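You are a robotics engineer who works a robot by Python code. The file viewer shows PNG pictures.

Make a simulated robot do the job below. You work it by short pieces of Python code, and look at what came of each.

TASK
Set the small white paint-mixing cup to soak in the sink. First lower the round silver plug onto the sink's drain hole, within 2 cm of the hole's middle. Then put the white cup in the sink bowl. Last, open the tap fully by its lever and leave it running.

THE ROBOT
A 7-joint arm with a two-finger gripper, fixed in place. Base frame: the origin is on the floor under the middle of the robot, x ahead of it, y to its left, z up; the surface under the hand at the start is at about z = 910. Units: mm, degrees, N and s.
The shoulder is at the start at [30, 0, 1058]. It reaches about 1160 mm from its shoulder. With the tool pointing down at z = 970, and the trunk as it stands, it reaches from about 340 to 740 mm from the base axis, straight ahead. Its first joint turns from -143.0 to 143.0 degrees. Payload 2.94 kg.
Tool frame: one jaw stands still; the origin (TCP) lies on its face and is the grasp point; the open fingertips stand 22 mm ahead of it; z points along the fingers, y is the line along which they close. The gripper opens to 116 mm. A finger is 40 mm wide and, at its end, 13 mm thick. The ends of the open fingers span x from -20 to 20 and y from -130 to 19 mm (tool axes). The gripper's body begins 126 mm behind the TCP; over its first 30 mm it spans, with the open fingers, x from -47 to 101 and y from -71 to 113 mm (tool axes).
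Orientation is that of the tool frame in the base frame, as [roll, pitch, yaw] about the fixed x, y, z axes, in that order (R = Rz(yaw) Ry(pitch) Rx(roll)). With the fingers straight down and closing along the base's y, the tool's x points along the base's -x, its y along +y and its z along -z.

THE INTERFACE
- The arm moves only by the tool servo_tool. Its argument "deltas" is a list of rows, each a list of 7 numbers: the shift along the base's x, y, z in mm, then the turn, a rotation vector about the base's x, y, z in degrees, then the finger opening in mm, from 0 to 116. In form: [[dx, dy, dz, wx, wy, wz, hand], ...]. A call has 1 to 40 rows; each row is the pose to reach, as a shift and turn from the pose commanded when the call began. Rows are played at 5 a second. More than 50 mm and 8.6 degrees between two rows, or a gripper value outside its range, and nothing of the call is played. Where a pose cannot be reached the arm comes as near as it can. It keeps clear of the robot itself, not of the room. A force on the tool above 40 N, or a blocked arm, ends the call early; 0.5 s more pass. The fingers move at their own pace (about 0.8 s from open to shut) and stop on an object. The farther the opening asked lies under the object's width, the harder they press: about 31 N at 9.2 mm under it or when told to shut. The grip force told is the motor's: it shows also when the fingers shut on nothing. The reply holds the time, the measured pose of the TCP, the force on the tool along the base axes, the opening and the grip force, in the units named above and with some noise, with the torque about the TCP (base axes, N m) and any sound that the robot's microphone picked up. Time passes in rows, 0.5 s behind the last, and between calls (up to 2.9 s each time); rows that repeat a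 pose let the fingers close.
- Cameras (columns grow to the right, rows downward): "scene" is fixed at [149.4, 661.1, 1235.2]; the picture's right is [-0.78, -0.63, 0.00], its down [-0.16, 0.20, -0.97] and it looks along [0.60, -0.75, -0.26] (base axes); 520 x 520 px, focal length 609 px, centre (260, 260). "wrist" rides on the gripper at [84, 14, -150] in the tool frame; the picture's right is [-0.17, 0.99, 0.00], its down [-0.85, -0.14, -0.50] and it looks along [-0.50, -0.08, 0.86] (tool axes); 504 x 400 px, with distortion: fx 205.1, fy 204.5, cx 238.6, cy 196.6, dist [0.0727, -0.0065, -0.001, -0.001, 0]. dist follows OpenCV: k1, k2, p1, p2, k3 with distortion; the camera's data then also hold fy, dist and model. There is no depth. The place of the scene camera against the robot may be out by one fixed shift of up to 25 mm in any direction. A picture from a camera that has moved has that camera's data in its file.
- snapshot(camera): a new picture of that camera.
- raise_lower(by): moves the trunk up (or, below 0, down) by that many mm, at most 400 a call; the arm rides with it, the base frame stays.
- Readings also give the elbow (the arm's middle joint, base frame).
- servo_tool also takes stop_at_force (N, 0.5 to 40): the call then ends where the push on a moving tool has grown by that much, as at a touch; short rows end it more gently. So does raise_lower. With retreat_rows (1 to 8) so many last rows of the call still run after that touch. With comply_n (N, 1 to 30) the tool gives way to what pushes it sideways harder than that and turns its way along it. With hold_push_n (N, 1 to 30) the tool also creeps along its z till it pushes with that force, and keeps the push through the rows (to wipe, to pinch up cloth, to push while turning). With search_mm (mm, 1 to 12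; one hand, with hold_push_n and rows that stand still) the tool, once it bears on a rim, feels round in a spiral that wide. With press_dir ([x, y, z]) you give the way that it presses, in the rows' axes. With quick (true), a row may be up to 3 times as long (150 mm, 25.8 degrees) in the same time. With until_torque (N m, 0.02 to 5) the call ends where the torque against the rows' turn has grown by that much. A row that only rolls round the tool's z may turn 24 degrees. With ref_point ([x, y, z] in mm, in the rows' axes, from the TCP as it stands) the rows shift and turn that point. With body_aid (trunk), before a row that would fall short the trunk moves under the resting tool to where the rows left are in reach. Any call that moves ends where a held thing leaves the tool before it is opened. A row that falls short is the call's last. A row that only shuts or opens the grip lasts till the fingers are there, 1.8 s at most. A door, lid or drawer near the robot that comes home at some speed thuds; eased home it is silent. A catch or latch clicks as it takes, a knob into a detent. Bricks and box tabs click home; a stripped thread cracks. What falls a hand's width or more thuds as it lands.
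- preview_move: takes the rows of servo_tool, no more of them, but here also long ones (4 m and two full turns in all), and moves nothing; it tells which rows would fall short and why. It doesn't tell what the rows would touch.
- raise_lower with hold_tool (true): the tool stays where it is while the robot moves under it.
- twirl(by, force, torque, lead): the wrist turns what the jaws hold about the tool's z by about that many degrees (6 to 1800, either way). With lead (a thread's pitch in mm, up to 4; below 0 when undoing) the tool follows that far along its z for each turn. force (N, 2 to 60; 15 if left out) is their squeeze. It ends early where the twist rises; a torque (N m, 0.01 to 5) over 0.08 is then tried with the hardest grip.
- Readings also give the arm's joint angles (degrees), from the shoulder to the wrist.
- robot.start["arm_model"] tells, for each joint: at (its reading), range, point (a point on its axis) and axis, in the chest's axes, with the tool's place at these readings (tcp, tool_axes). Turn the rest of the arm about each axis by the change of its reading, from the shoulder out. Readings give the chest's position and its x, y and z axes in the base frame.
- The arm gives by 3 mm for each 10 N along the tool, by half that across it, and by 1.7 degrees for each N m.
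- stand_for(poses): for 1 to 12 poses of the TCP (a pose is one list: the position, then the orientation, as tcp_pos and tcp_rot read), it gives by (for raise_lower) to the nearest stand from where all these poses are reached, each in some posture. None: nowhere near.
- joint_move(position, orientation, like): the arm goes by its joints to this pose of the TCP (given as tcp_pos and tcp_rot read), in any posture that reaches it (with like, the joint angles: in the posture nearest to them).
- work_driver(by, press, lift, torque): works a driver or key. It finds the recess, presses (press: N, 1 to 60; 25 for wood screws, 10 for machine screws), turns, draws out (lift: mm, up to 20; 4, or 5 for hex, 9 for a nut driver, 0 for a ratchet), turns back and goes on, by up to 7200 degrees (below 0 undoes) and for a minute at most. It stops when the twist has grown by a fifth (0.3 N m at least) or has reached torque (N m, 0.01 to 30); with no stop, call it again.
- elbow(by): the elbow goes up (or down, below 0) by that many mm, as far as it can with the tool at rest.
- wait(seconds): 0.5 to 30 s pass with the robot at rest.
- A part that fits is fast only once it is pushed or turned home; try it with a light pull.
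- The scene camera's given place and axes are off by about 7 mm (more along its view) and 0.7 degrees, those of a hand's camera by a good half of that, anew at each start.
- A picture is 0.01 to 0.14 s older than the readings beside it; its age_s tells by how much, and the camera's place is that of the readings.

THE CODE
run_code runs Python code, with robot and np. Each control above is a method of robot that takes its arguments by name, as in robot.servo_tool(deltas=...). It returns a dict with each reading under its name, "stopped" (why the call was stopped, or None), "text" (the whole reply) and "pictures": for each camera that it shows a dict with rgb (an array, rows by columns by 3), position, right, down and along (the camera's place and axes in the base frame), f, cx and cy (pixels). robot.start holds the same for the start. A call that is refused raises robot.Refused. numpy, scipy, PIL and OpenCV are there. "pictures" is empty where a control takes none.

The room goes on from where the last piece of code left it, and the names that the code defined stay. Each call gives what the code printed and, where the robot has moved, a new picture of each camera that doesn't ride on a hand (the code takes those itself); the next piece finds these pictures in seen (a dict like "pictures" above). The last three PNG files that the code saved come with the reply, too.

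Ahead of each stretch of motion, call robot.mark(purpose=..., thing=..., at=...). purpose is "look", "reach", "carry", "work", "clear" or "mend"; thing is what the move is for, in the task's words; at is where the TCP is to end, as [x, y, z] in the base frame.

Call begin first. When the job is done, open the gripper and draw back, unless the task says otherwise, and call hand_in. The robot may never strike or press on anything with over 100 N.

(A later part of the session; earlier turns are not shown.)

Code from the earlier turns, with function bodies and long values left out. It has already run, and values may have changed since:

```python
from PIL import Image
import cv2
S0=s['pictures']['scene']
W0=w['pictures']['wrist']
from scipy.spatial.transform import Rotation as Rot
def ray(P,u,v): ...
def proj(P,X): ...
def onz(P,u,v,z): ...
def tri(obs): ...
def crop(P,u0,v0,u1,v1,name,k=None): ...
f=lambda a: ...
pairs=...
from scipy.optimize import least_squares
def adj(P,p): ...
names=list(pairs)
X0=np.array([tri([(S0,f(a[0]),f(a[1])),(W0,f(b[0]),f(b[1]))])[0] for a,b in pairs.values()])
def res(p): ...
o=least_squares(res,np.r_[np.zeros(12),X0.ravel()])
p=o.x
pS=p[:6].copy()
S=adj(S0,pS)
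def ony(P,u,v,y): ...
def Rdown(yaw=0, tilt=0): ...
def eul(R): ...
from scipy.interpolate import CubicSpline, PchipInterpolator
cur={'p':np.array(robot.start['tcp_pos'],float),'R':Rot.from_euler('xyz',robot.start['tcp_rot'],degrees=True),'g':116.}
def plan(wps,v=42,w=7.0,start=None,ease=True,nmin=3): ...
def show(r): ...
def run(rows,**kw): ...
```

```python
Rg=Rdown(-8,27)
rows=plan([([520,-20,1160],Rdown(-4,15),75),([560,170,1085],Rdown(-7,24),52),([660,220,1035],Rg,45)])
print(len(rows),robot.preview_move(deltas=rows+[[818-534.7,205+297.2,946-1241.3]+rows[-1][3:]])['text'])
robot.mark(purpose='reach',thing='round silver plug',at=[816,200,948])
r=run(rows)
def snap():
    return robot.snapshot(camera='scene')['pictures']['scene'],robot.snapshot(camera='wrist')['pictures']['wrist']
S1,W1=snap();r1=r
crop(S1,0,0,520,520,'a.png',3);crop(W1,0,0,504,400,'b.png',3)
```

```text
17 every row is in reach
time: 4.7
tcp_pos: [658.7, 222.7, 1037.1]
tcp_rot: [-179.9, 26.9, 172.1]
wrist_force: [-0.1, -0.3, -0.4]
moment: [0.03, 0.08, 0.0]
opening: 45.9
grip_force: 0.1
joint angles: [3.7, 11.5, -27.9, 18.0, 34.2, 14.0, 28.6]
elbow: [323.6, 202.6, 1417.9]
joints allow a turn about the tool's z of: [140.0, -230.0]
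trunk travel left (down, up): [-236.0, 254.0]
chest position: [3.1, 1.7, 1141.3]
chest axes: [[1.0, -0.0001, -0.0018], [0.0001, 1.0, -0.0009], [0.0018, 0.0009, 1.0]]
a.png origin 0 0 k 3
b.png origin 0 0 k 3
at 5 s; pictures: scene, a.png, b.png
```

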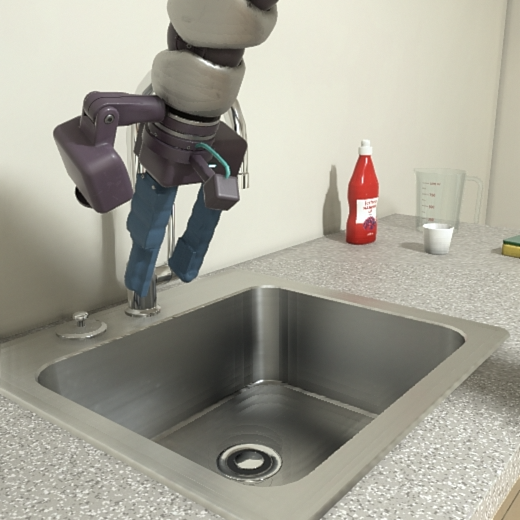

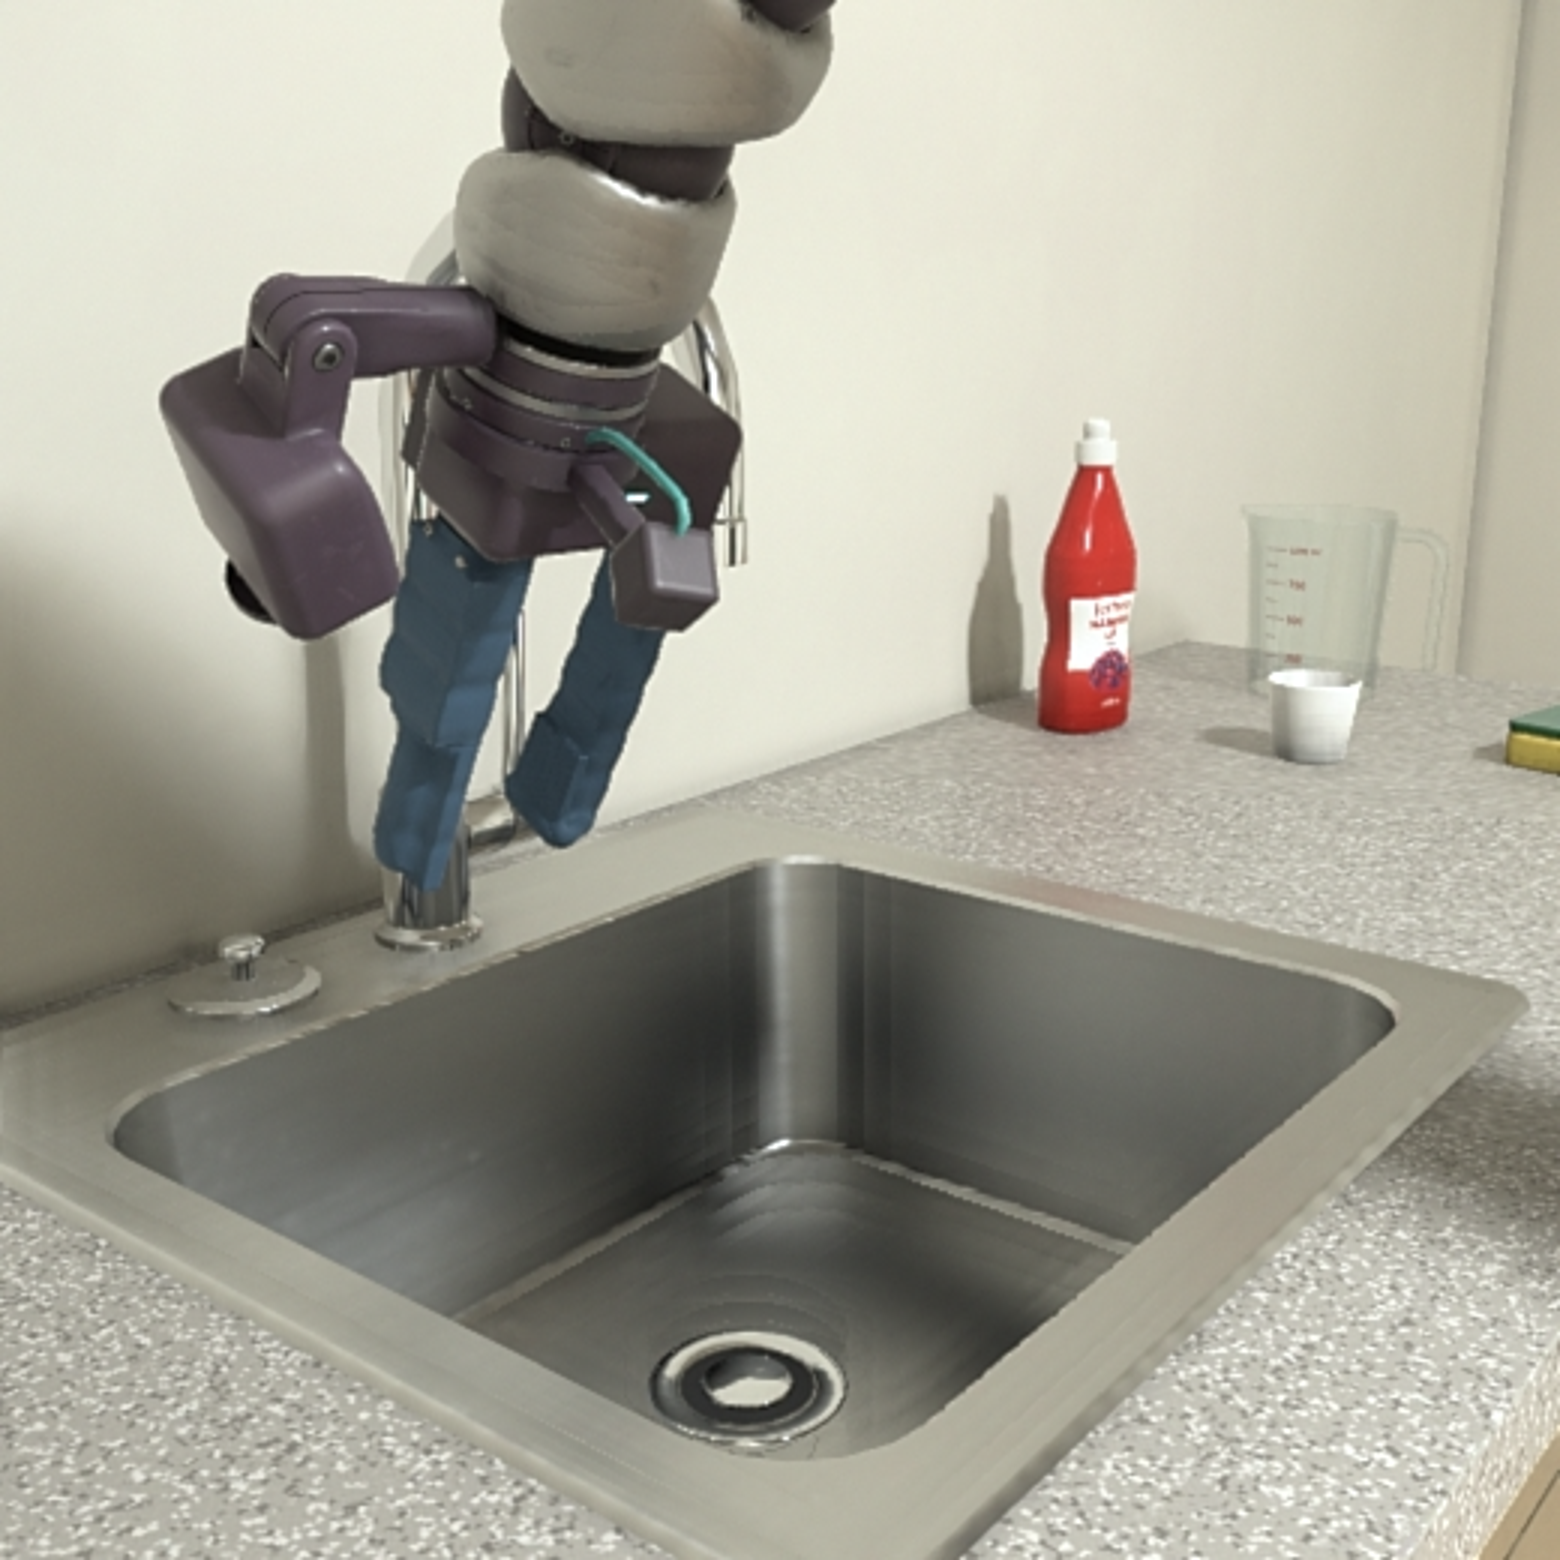

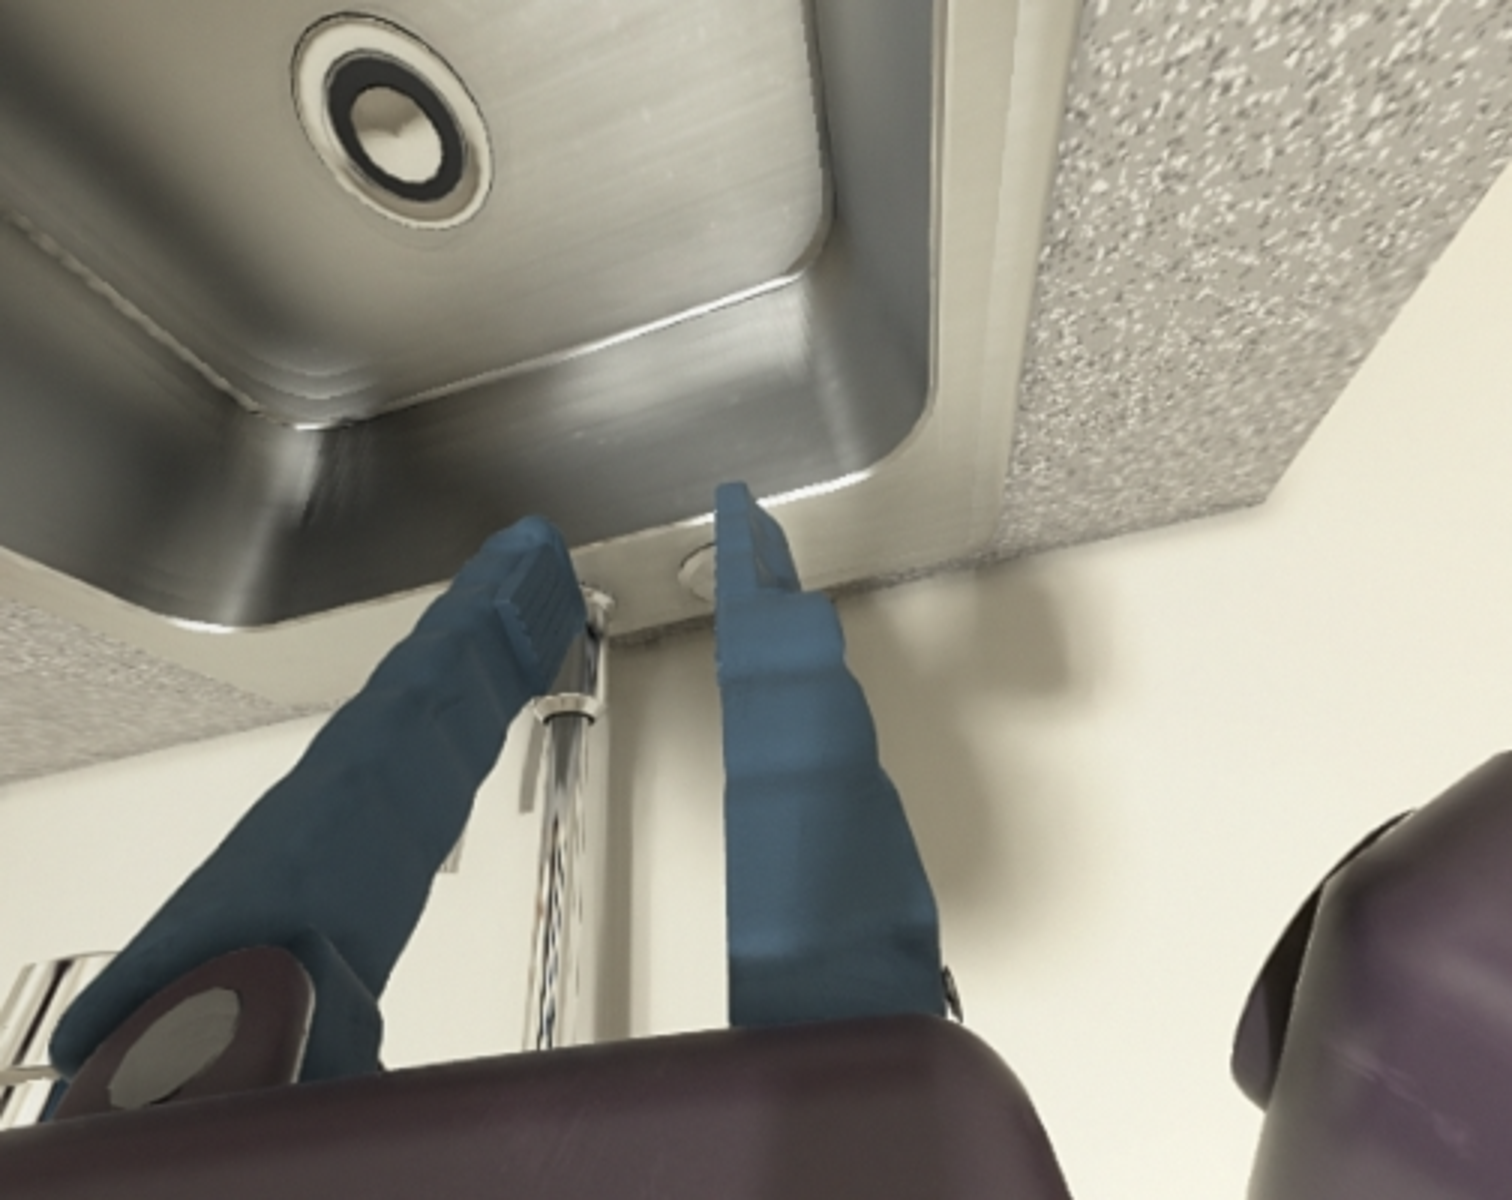

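```python
def T(r): return np.array(r['tcp_pos'],float),Rot.from_euler('xyz',r['tcp_rot'],degrees=True)
def over(P,pts,box,name,k,lines=()):
    u0,v0,u1,v1=box
    im=cv2.resize(P['rgb'][v0:v1,u0:u1],None,fx=k,fy=k,interpolation=cv2.INTER_CUBIC)
    g=lambda X:((proj(P,X)-[u0,v0]+.5)*k-.5).round().astype(int)
    if len(pts):
        for i,q in enumerate(g(pts)): cv2.circle(im,tuple(map(int,q)),3,(255,0,0),-1);cv2.putText(im,str(i),(int(q[0])+4,int(q[1])),0,.5,(255,255,0),1)
    for L in lines: cv2.polylines(im,[g(L).astype(np.int32)],False,(0,255,0),1)
    Image.fromarray(im).save(name)
p1,R1=T(r1)
fp_=np.array([[20,0,22],[20,13,22],[-20,0,22],[-20,13,22],[20,0,0],[20,0,-50],[20,0,-100],[20,-46,0],[20,-46,22],[-20,-46,22]],float)
bx=np.array([[-47,-71,-126],[101,-71,-126],[101,113,-126],[-47,113,-126],[-47,-71,-126]],float)
over(adj(S1,pS),p1+R1.apply(fp_),(30,30,290,350),'a.png',4,[p1+R1.apply(bx),p1+R1.apply([[0,0,0],[0,0,-300]])])
over(W1,p1+R1.apply(fp_),(130,130,330,350),'b.png',6)
print(tri([(S,f(748),f(1387)),(W0,f(1111),f(347)),(W1,f(396),f(128))]))
print(tri([(W0,f(1111),f(347)),(W1,f(396),f(128))]))
print('collar',tri([(S,f(421),f(775)),(W0,f(1259),f(675)),(W1,f(568),f(720))]))
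print('plug left edge',onz(W1,f(678),f(575),916))
print('spout',tri([(S,f(717),f(565)),(W1,f(75),f(960))]))
crop(S1,45,295,125,355,'c.png')
```

```text
(array([619.1,  79.2, 739.1]), [2.5, 3.4, 4.0])
(array([620.1,  80.3, 734.1]), [2.9, 2.9])
collar (array([823. ,  82.8, 993.1]), [2.3, 1.2, 2.8])
plug left edge [814.5 159.2 916. ]
spout (array([ 639.6,   73. , 1111.6]), [1.1, 1.1])
c.png origin 45 295 k 15
at 5 s; pictures: a.png, b.png, c.png
```

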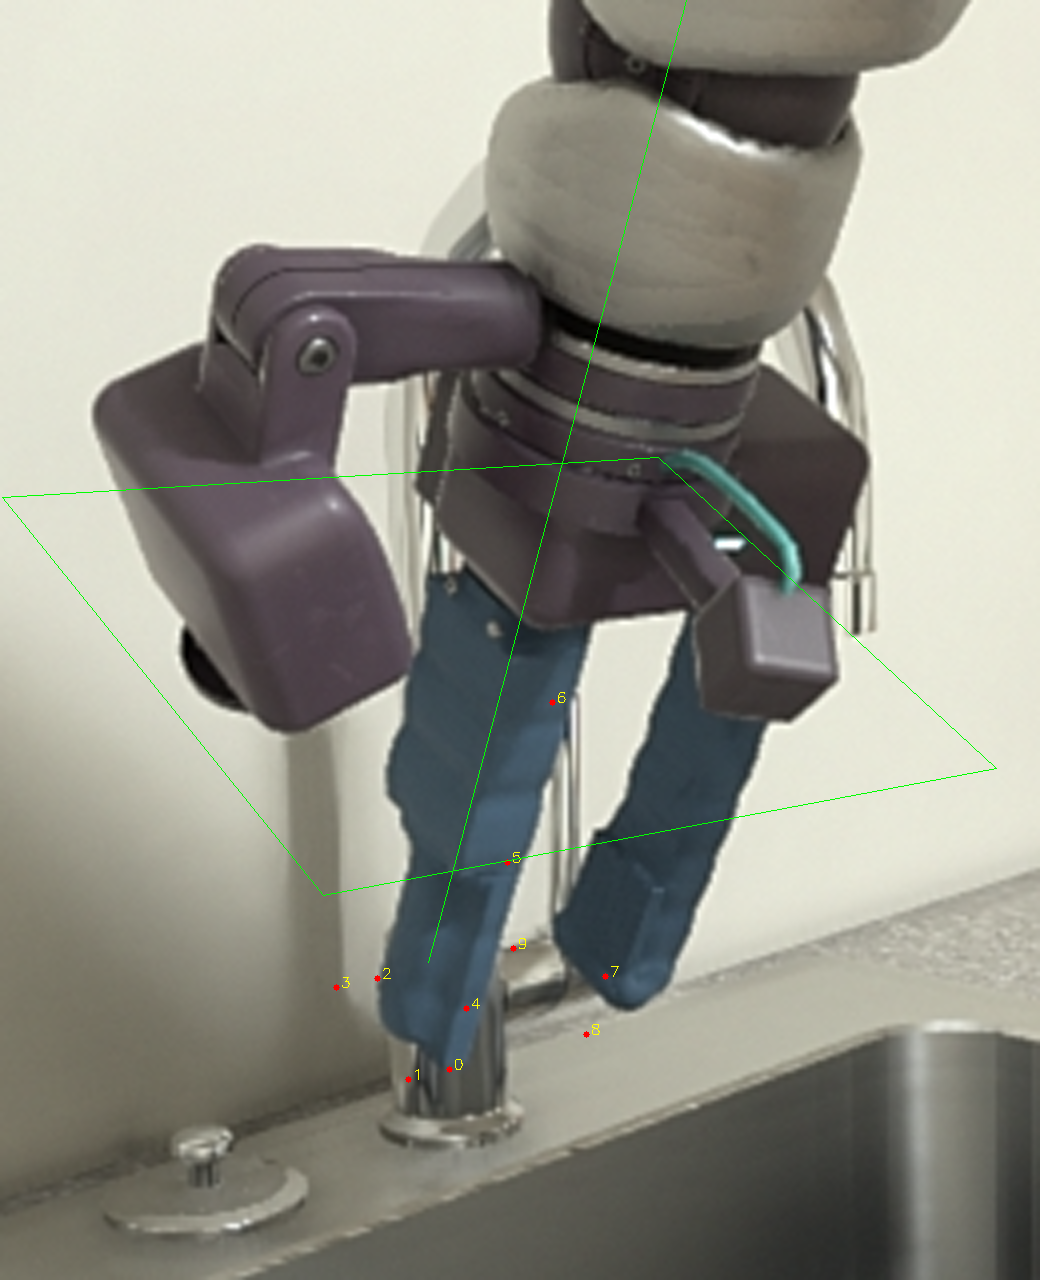

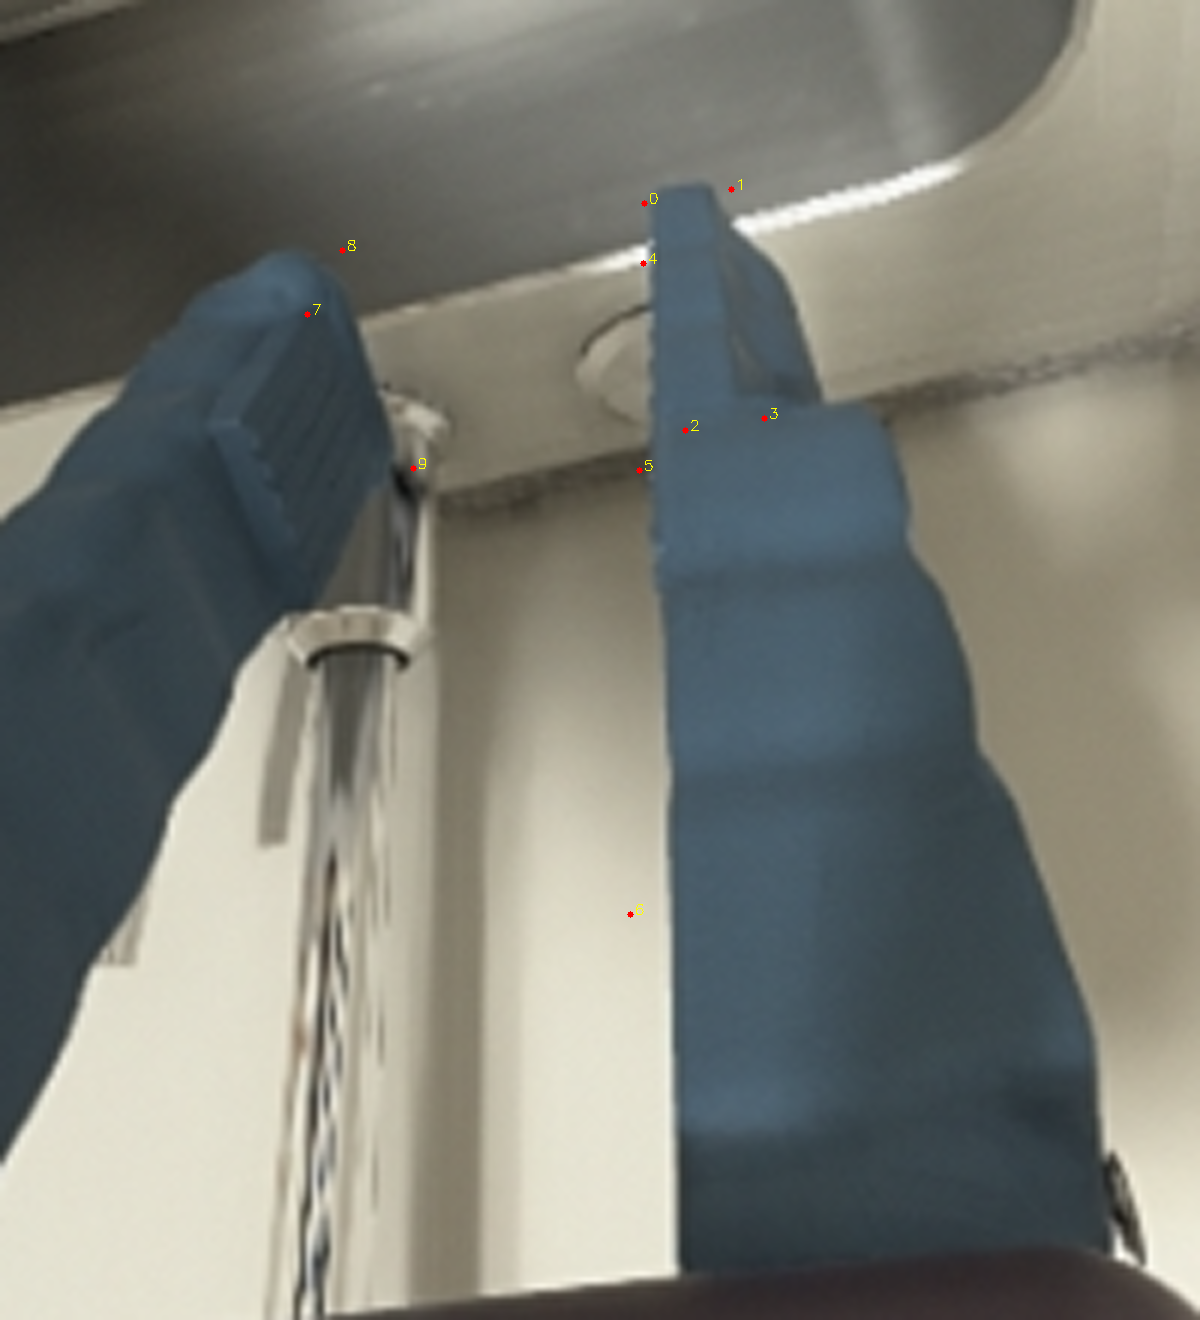

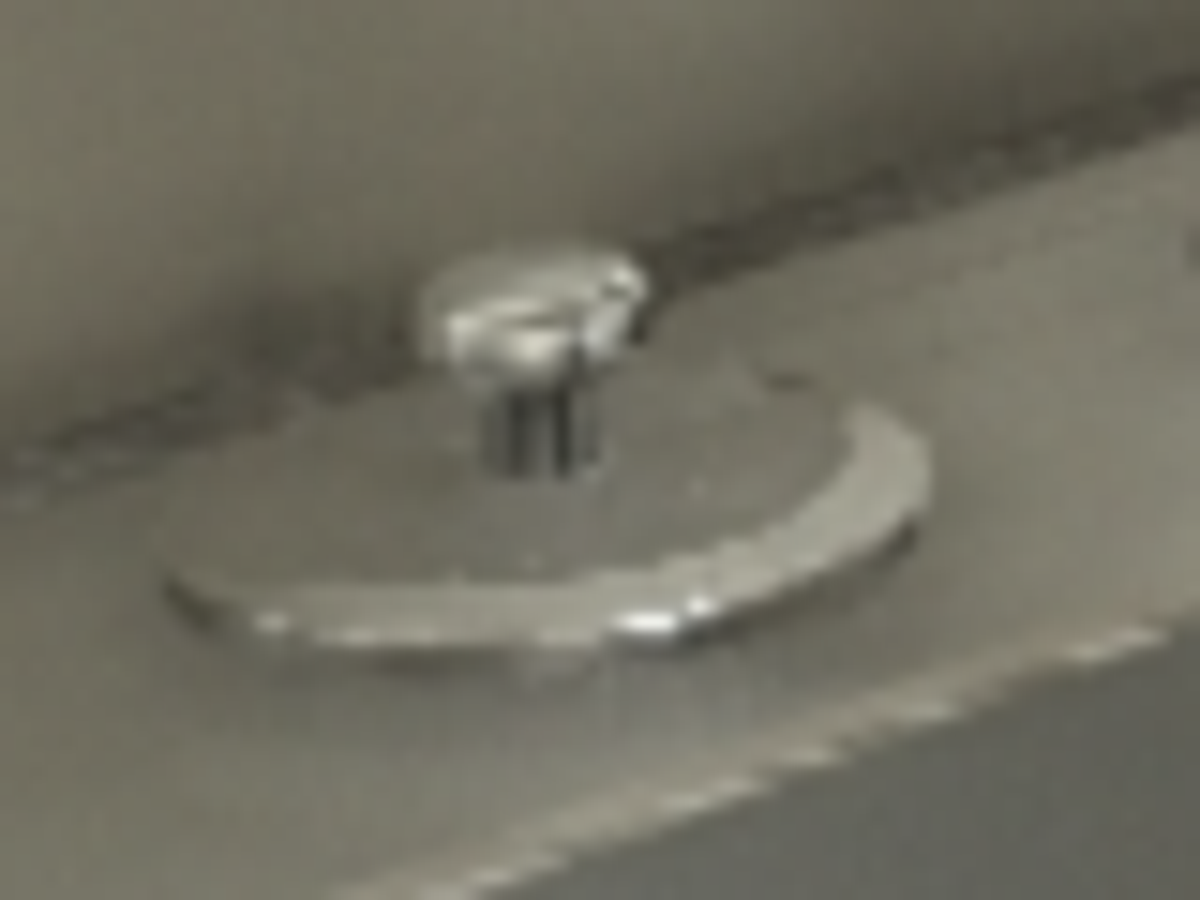

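```python
r0=robot.start
def adjW(P,r,p):
    _,R=T(r); return adj(P,np.r_[R.apply(p[:3]),R.apply(p[3:6])])
c_=lambda o,k,a:o+(a+.5)/k-.5
Wl={'0':(W0,r0),'1':(W1,r1)}
obs={k:{'S':f(np.array(a)),'0':f(np.array(b))} for k,(a,b) in pairs.items()}
obs['drain']={'S':np.array([c_(200,12,590),c_(420,12,503)]),'0':f(np.array([1111,347])),'1':f(np.array([398,131]))}
obs['collar']={'S':np.array([c_(40,6,601),c_(180,6,470)]),'0':np.array([c_(360,10,597),c_(170,10,545)]),'1':np.array([c_(130,6,359),c_(130,6,662)])}
obs['plugknob']={'S':np.array([c_(45,15,533),c_(295,15,285)]),'0':np.array([c_(360,10,893),c_(170,10,362)])}
obs['levertop']={'S':np.array([c_(40,6,790),c_(180,6,140)]),'0':np.array([c_(360,10,515),c_(170,10,793)])}
obs['cuprim']={'S':np.array([c_(400,15,577),c_(200,15,393)]),'0':np.array([c_(110,17,505),c_(150,17,635)])}
obs['spout']={'S':f(np.array([717,563])),'1':f(np.array([75,962]))}
del obs['plugdisc'],obs['spout']
toolobs=[(r1,[20,0,22],[c_(30,4,452),c_(30,4,1066)]),(r0,[20,0,22],[c_(400,10,578),c_(0,10,995)])]
def BA():
    names=list(obs)
    cams=lambda p:{'S':adj(S0,p[:6]),**{k:adjW(P,r,p[6:12]) for k,(P,r) in Wl.items()}}
    C=cams(np.r_[pS,np.zeros(6)])
    X0=np.array([tri([(C[c],*uv) for c,uv in obs[n].items()])[0] for n in names])
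    def res(p):
        C=cams(p);S=C['S'];W=C['0'];X=p[12:].reshape(-1,3);r=[]
        for i,n in enumerate(names):
            for c,uv in obs[n].items(): r+=list((proj(C[c],X[i])[0]-uv)/(1.5 if n in('leverhub','tapbase','bottletop') else .7))
        r+=list(p[:3]/15)+list(p[3:6]/.5)+list(p[6:9]/2.5)+list(p[9:12]/.35)
        for rr,x,uv in toolobs:
            a,R=T(rr);r+=list((proj(S,a+R.apply(x))[0]-uv)/1.2)
        r+=list((proj(C['1'],p1+R1.apply([20,0,22]))[0]-[c_(130,6,653),c_(130,6,187)])/1.)
        r.append((X[names.index('tapbase')][2]-915)/4)
        r.append((onz(S,f(700),f(797),910)[0]-onz(W,f(900),f(708),910)[0])/5)
        r.append((onz(S,f(170),f(1080),912)[0]-onz(W,f(1450),f(532),912)[0])/4)
        r.append((onz(S,f(170),f(1080),912)[0]-onz(C['1'],f(800),f(488),912)[0])/4)
        r.append((onz(S,f(1370),f(1055),912)[0]-onz(W,f(1020),f(70),912)[0])/4)
        r.append((onz(S,f(140),f(1165),912)[1]-onz(C['1'],f(931),f(300),912)[1])/3)
        return np.array(r)
    o=least_squares(res,np.r_[pS,np.zeros(6),X0.ravel()]);p=o.x
    print(np.round(p[:12],2).tolist(),o.cost)
    XX=dict(zip(names,p[12:].reshape(-1,3)))
    for n in XX:print(n,XX[n])
    return p[:6],p[6:12],XX,cams(p)
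pS,pW,XX,C=BA();S=C['S']
tool=lambda X,r:T(r)[1].inv().apply(X-T(r)[0])
for n,a,b in [('padtop near',(655,893),(232,425)),('padtip near',(630,985),(308,300)),('tip near',(632,1008),(292,252)),('tip far',(556,930),(393,450))]:
    X,e=tri([(S,c_(30,4,a[0]),c_(30,4,a[1])),(C['1'],c_(130,6,b[0]),c_(130,6,b[1]))]);print(n,tool(X,r1),e)
print('disc centre',tri([(S,c_(45,15,542),c_(295,15,465)),(C['0'],c_(360,10,828),c_(170,10,325))]))
im=S1['rgb'][215:305,115:225].astype(float);Image.fromarray(np.clip(im*2.2,0,255).astype('uint8')).resize((1320,1080),Image.BICUBIC).save('a.png')
```

```text
[0.27, -17.25, -14.52, -0.07, -0.14, -0.14, 0.31, -1.48, -4.95, -0.05, -0.12, 0.22] 7.4106549608825905
drain [621.5  79.5 739.5]
plugknob [828.5 186.7 938.4]
levertop [ 823.7   15.4 1067.8]
cuprim [ 632.2 -549.4  965.8]
bottletop [ 798.3 -526.5 1134.4]
leverhub [820.8  23.4 965.4]
tapbase [822.5  81.9 913.6]
collar [825.2  81.4 995.6]
padtop near [ 18.5 -52.9 -28. ] [1.5, 1.5]
padtip near [ 20.3 -51.6   3.6] [2.3, 2.3]
tip near [ 24.2 -53.1  10.2] [0.9, 0.9]
tip far [ -7.4 -45.7   3.9] [0.8, 0.8]
disc centre (array([829. , 186.8, 920.6]), [0.3, 0.3])
at 5 s; pictures: a.png
```

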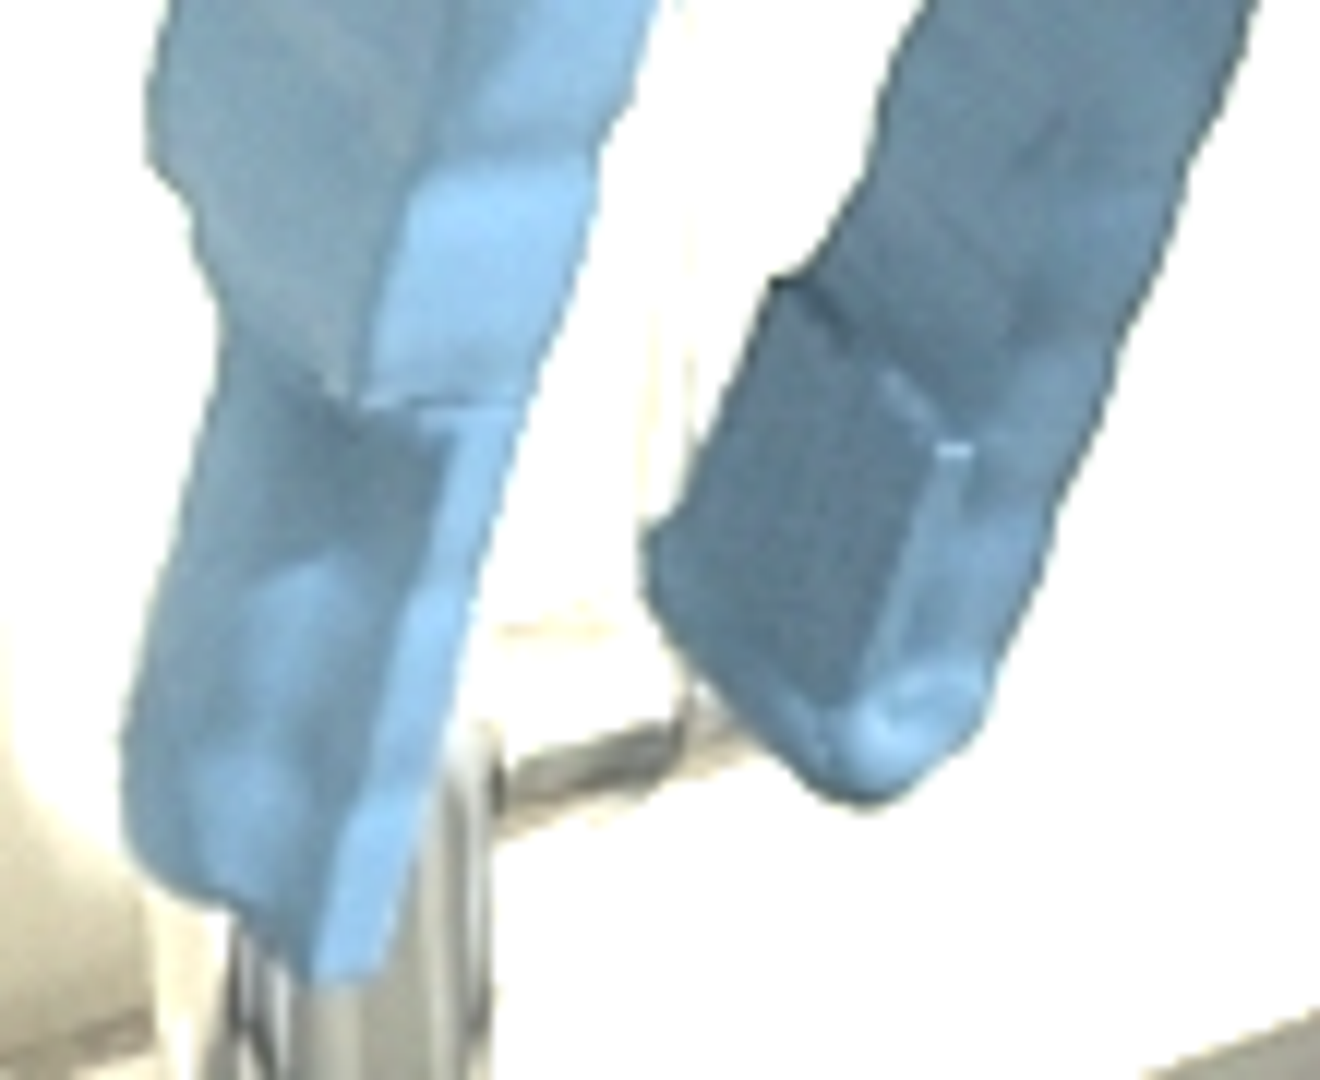

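```python
def onx_tool(P,r,u,v,x):
    o,d=ray(P,u,v);a,R=T(r);o=R.inv().apply(o-a);d=R.inv().apply(d);return o+d*(x-o[0])/d[0]
def bright(P,g=.55):
    Q=dict(P);Q['rgb']=(255*(P['rgb']/255.)**g).astype('uint8');return Q
def grid(r,x,ys,zs):
    a,R=T(r);L=[]
    for y in ys:L.append(a+R.apply([[x,y,z] for z in np.linspace(zs[0],zs[-1],9)]))
    for z in zs:L.append(a+R.apply([[x,y,z] for y in np.linspace(ys[0],ys[-1],9)]))
    return L
for nm,P0,P1 in(('raw',W0,W1),('adj',C['0'],C['1'])):
  for x in (15,20):
    print(nm,x,'open tip',onx_tool(P0,r0,f(268),f(580),x),'padtop',onx_tool(P0,r0,f(272),f(658),x),'padend',onx_tool(P0,r0,f(297),f(600),x))
    print(nm,x,'46 tip',onx_tool(P1,r1,f(535),f(516),x),'padtop',onx_tool(P1,r1,f(506),f(602),x),'padend',onx_tool(P1,r1,f(547),f(541),x))
  print('pivot',[onx_tool(P1,r1,f(180),f(1043),x) for x in(20,25,30)],'fixed tip',onx_tool(P1,r1,f(717),f(483),20),onx_tool(P1,r1,f(745),f(482),20))
over(bright(C['0']),[],(40,180,130,270),'a.png',12,grid(r0,20,[-130,-116,-100],[-40,-20,0,22]))
over(bright(C['1']),[],(130,150,270,250),'b.png',9,grid(r1,20,[-60,-46,-20,0],[-20,0,10,22]))
over(bright(adj(S1,pS)),[],(115,215,225,305),'c.png',12,grid(r1,20,[-60,-46,-20,0],[-20,0,10,22]))
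```

```text
raw 15 open tip [  15.  -135.3   17.3] padtop [  15.  -103.5  -29.6] padend [  15.  -115.9    0.2]
raw 15 46 tip [ 15.  -59.7  37.5] padtop [ 15.  -52.2 -19.1] padend [ 15.  -50.2  15.3]
raw 20 open tip [  20.  -124.7    5.3] padtop [ 20.  -95.2 -38.2] padend [  20.  -106.7  -10.5]
raw 20 46 tip [ 20.  -54.5  24.1] padtop [ 20.  -47.6 -28.4] padend [ 20.  -45.7   3.5]
pivot [array([  20. ,  -54.9, -115. ]), array([  25. ,  -49.7, -117.7]), array([  30. ,  -44.5, -120.4])] fixed tip [20.   1.6 28.1] [20.  10.1 25.1]
adj 15 open tip [  15.  -138.    13.6] padtop [  15.  -106.   -33.7] padend [  15.  -118.5   -3.7]
adj 15 46 tip [ 15.  -61.4  33. ] padtop [ 15.  -54.1 -23.6] padend [ 15.  -52.   10.8]
adj 20 open tip [  20.  -127.4    1.6] padtop [ 20.  -97.6 -42.4] padend [  20.  -109.2  -14.4]
adj 20 46 tip [ 20.  -56.3  19.6] padtop [ 20.  -49.5 -32.9] padend [ 20.  -47.5  -1.1]
pivot [array([  20. ,  -57.1, -119.7]), array([  25. ,  -51.9, -122.4]), array([  30. ,  -46.7, -125.2])] fixed tip [20.   0.1 23. ] [20.   8.5 19.9]
at 5 s; pictures: a.png, b.png, c.png
```

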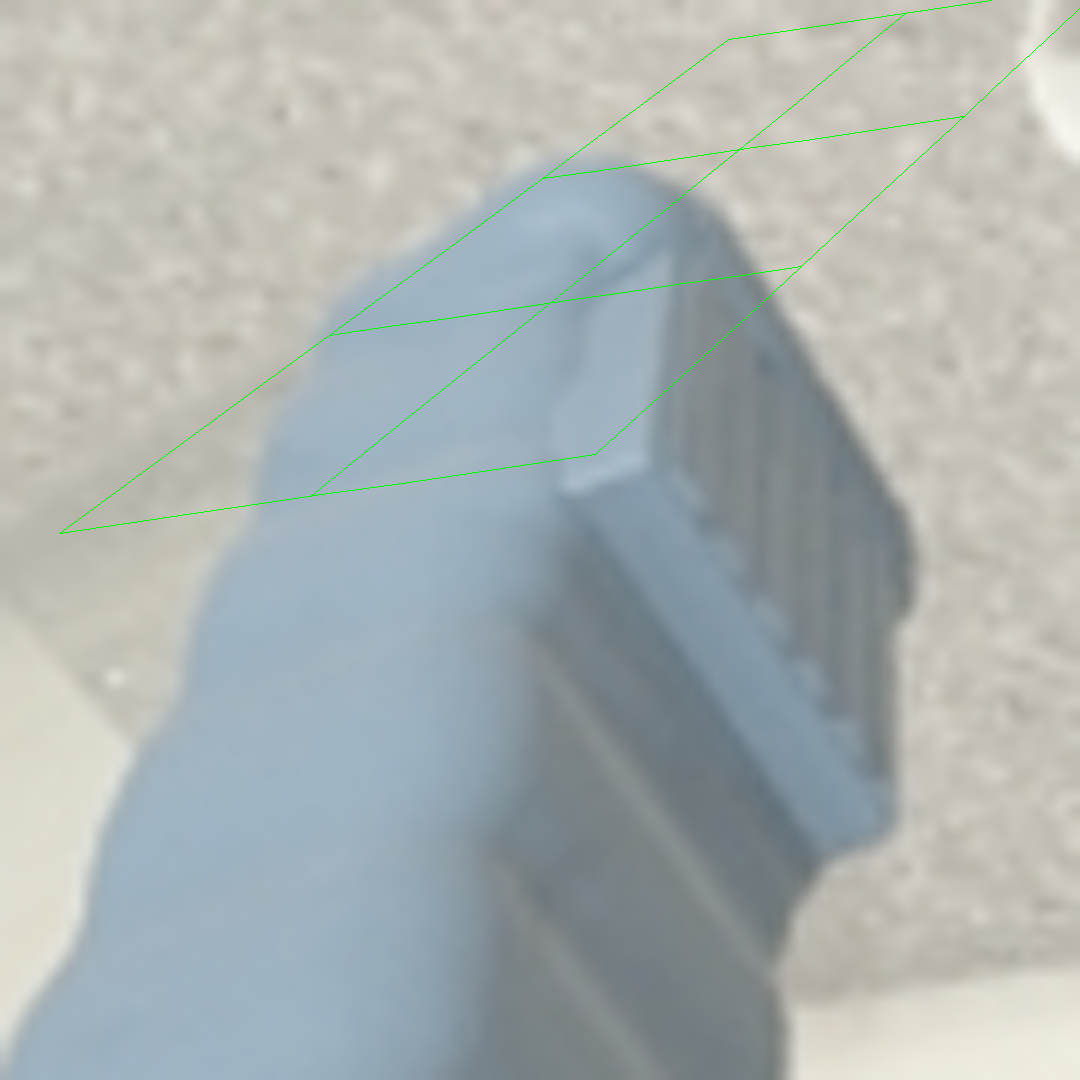

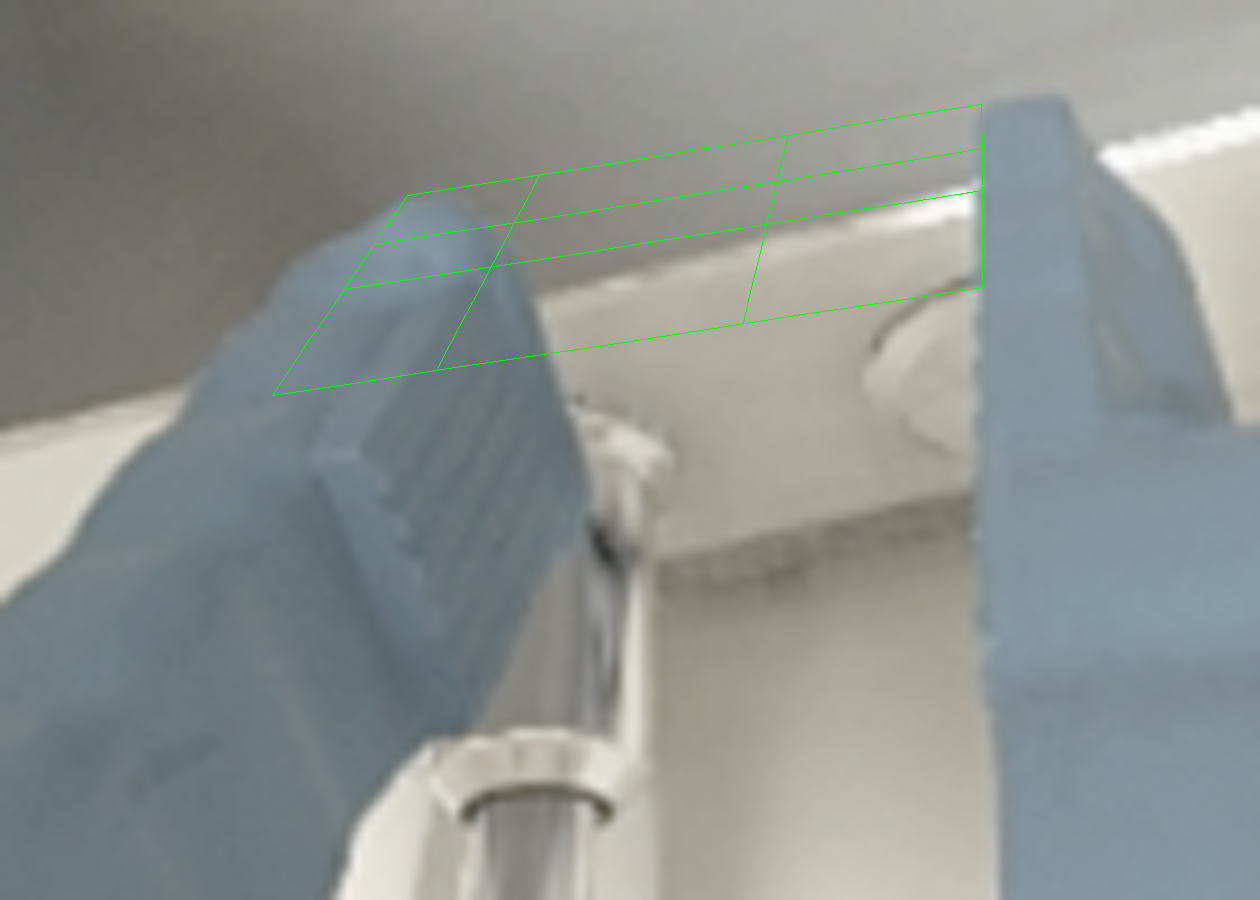

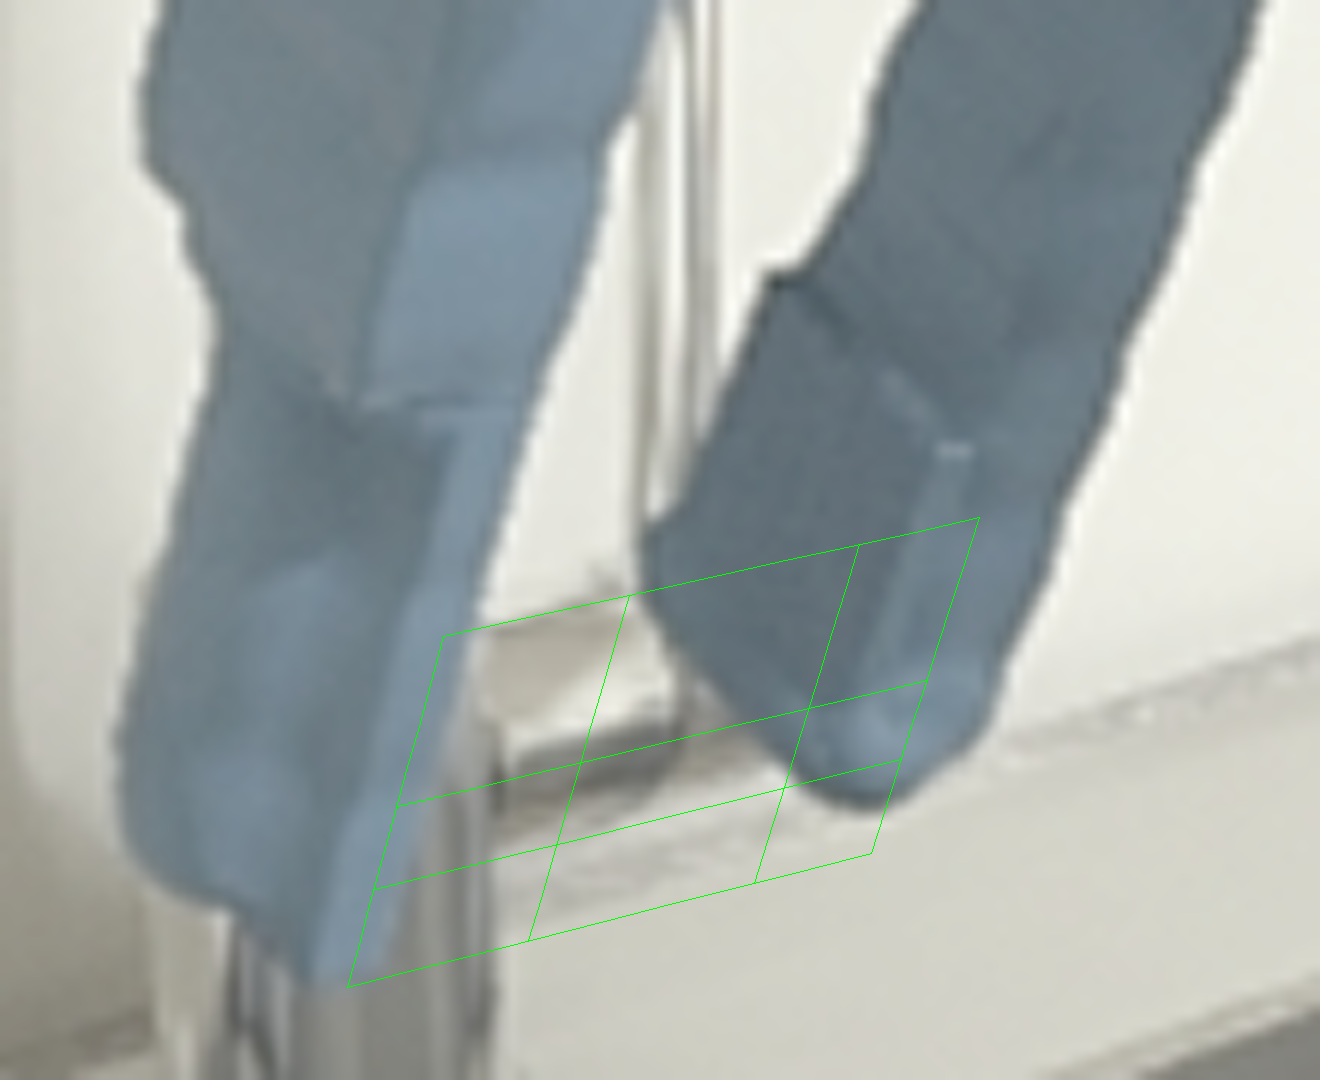

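```python
toolobs[0]=(r1,[20,0,22],[c_(115,12,380),c_(215,12,975)])
pS,pW,XX,C=BA();S=C['S']
print('wall',onz(C['1'],f(1100),f(538),910),onz(C['1'],f(660),f(640),910),onz(C['0'],f(1400),f(649),910),onz(S,f(0),f(1017),910))
box=[onx_tool(S,r1,c_(30,4,u),c_(30,4,v),x) for u,v,x in [(290,732,45),(412,665,45),(335,480,45),(228,575,45),(95,405,-45),(182,640,20),(240,710,20),(225,262,-10),(320,355,17)]]
Rp=Rdown(-6,27)*Rot.from_euler('z',90,degrees=True)
for b in box:print(b,Rp.apply(b),Rp.apply(b*[-1,1,1]))
print(Rp.as_matrix().round(2).tolist())
K=XX['plugknob']
Pg=K+[0,0,-4.5]-Rp.apply([0,1,0])*[1,1,0]/np.cos(np.radians(27))*10-Rp.apply([0,-20.5,5]);print('grasp',Pg)
rows=plan([(Pg+[-14,2,42],Rp,42),(Pg+[3,0,0],Rp,42)])
print(len(rows),robot.preview_move(deltas=rows)['text'])
```

```text
[3.95, -13.32, -15.06, -0.13, -0.12, -0.37, -0.02, -1.43, -4.21, -0.18, -0.15, 0.25] 7.067589396629239
drain [622.4  81.  739.5]
plugknob [829.6 188.  938.3]
levertop [ 824.9   16.4 1067.6]
cuprim [ 631.3 -547.4  966.4]
bottletop [ 796.8 -524.7 1134.8]
leverhub [821.8  24.5 965.3]
tapbase [823.5  83.1 913.5]
collar [826.1  82.4 995.4]
wall [894.1 414.4 910. ] [903.4 112.1 910. ] [896.2 270.4 910. ] [898.4 268.5 910. ]
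[  45.    94.9 -123. ] [ 33.3  41.7 152.7] [ 23.9 -47.8 152.7]
[  45.    67.9 -136.6] [  3.2  44.9 152.6] [ -6.2 -44.6 152.6]
[  45.    96.6 -184.4] [  7.   44.5 208.1] [ -2.4 -45.  208.1]
[  45.   116.4 -164.2] [ 33.7  41.7 199.2] [ 24.3 -47.8 199.2]
[ -45.   100.4 -151.5] [ 15.9 -46.9 180.5] [ 25.3  42.6 180.5]
[  20.   108.7 -131.9] [ 38.9  16.  166.8] [ 34.7 -23.8 166.8]
[  20.    91.6 -111.3] [ 33.   16.6 140.8] [ 28.8 -23.1 140.8]
[ -10.    95.4 -203.7] [ -8.4  -9.2 224.8] [ -6.3  10.7 224.8]
[  17.    86.9 -196.7] [-10.   18.1 214.7] [-13.6 -15.7 214.7]
[[0.1, 0.89, 0.45], [0.99, -0.09, -0.05], [0.0, 0.45, -0.89]]
grasp [835.6 187.4 947.6]
17 every row is in reach
at 5 s; pictures: scene
```

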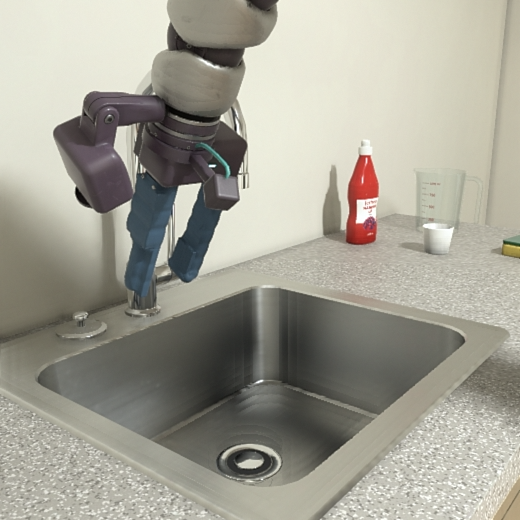

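```python
robot.mark(purpose='reach',thing='round silver plug',at=[837,187,949])
rows=plan([([826,188,982],Rp,32)],w=8)
r2=run(rows);S2,W2=snap()
crop(S2,0,0,520,520,'a.png',2);crop(bright(W2,.7),150,120,310,250,'b.png',8);crop(bright(S2,.7),20,240,160,360,'c.png',9)
```

```text
time: 8.6
tcp_pos: [824.5, 190.8, 984.8]
tcp_rot: [153.1, 0.3, 84.2]
wrist_force: [-0.2, 0.2, 0.3]
moment: [-0.03, 0.01, -0.01]
opening: 32.5
grip_force: 0.1
joint angles: [6.6, 24.9, -16.8, 4.6, -7.3, 20.7, 125.8]
elbow: [481.1, 119.4, 1313.1]
joints allow a turn about the tool's z of: [50.0, -300.0]
trunk travel left (down, up): [-236.0, 254.0]
chest position: [2.8, 0.3, 1143.4]
chest axes: [[1.0, 0.0, -0.0025], [0.0, 1.0, -0.0007], [0.0025, 0.0007, 1.0]]
a.png origin 0 0 k 2
b.png origin 150 120 k 8
c.png origin 20 240 k 9
at 9 s; pictures: scene, a.png, b.png, c.png
```

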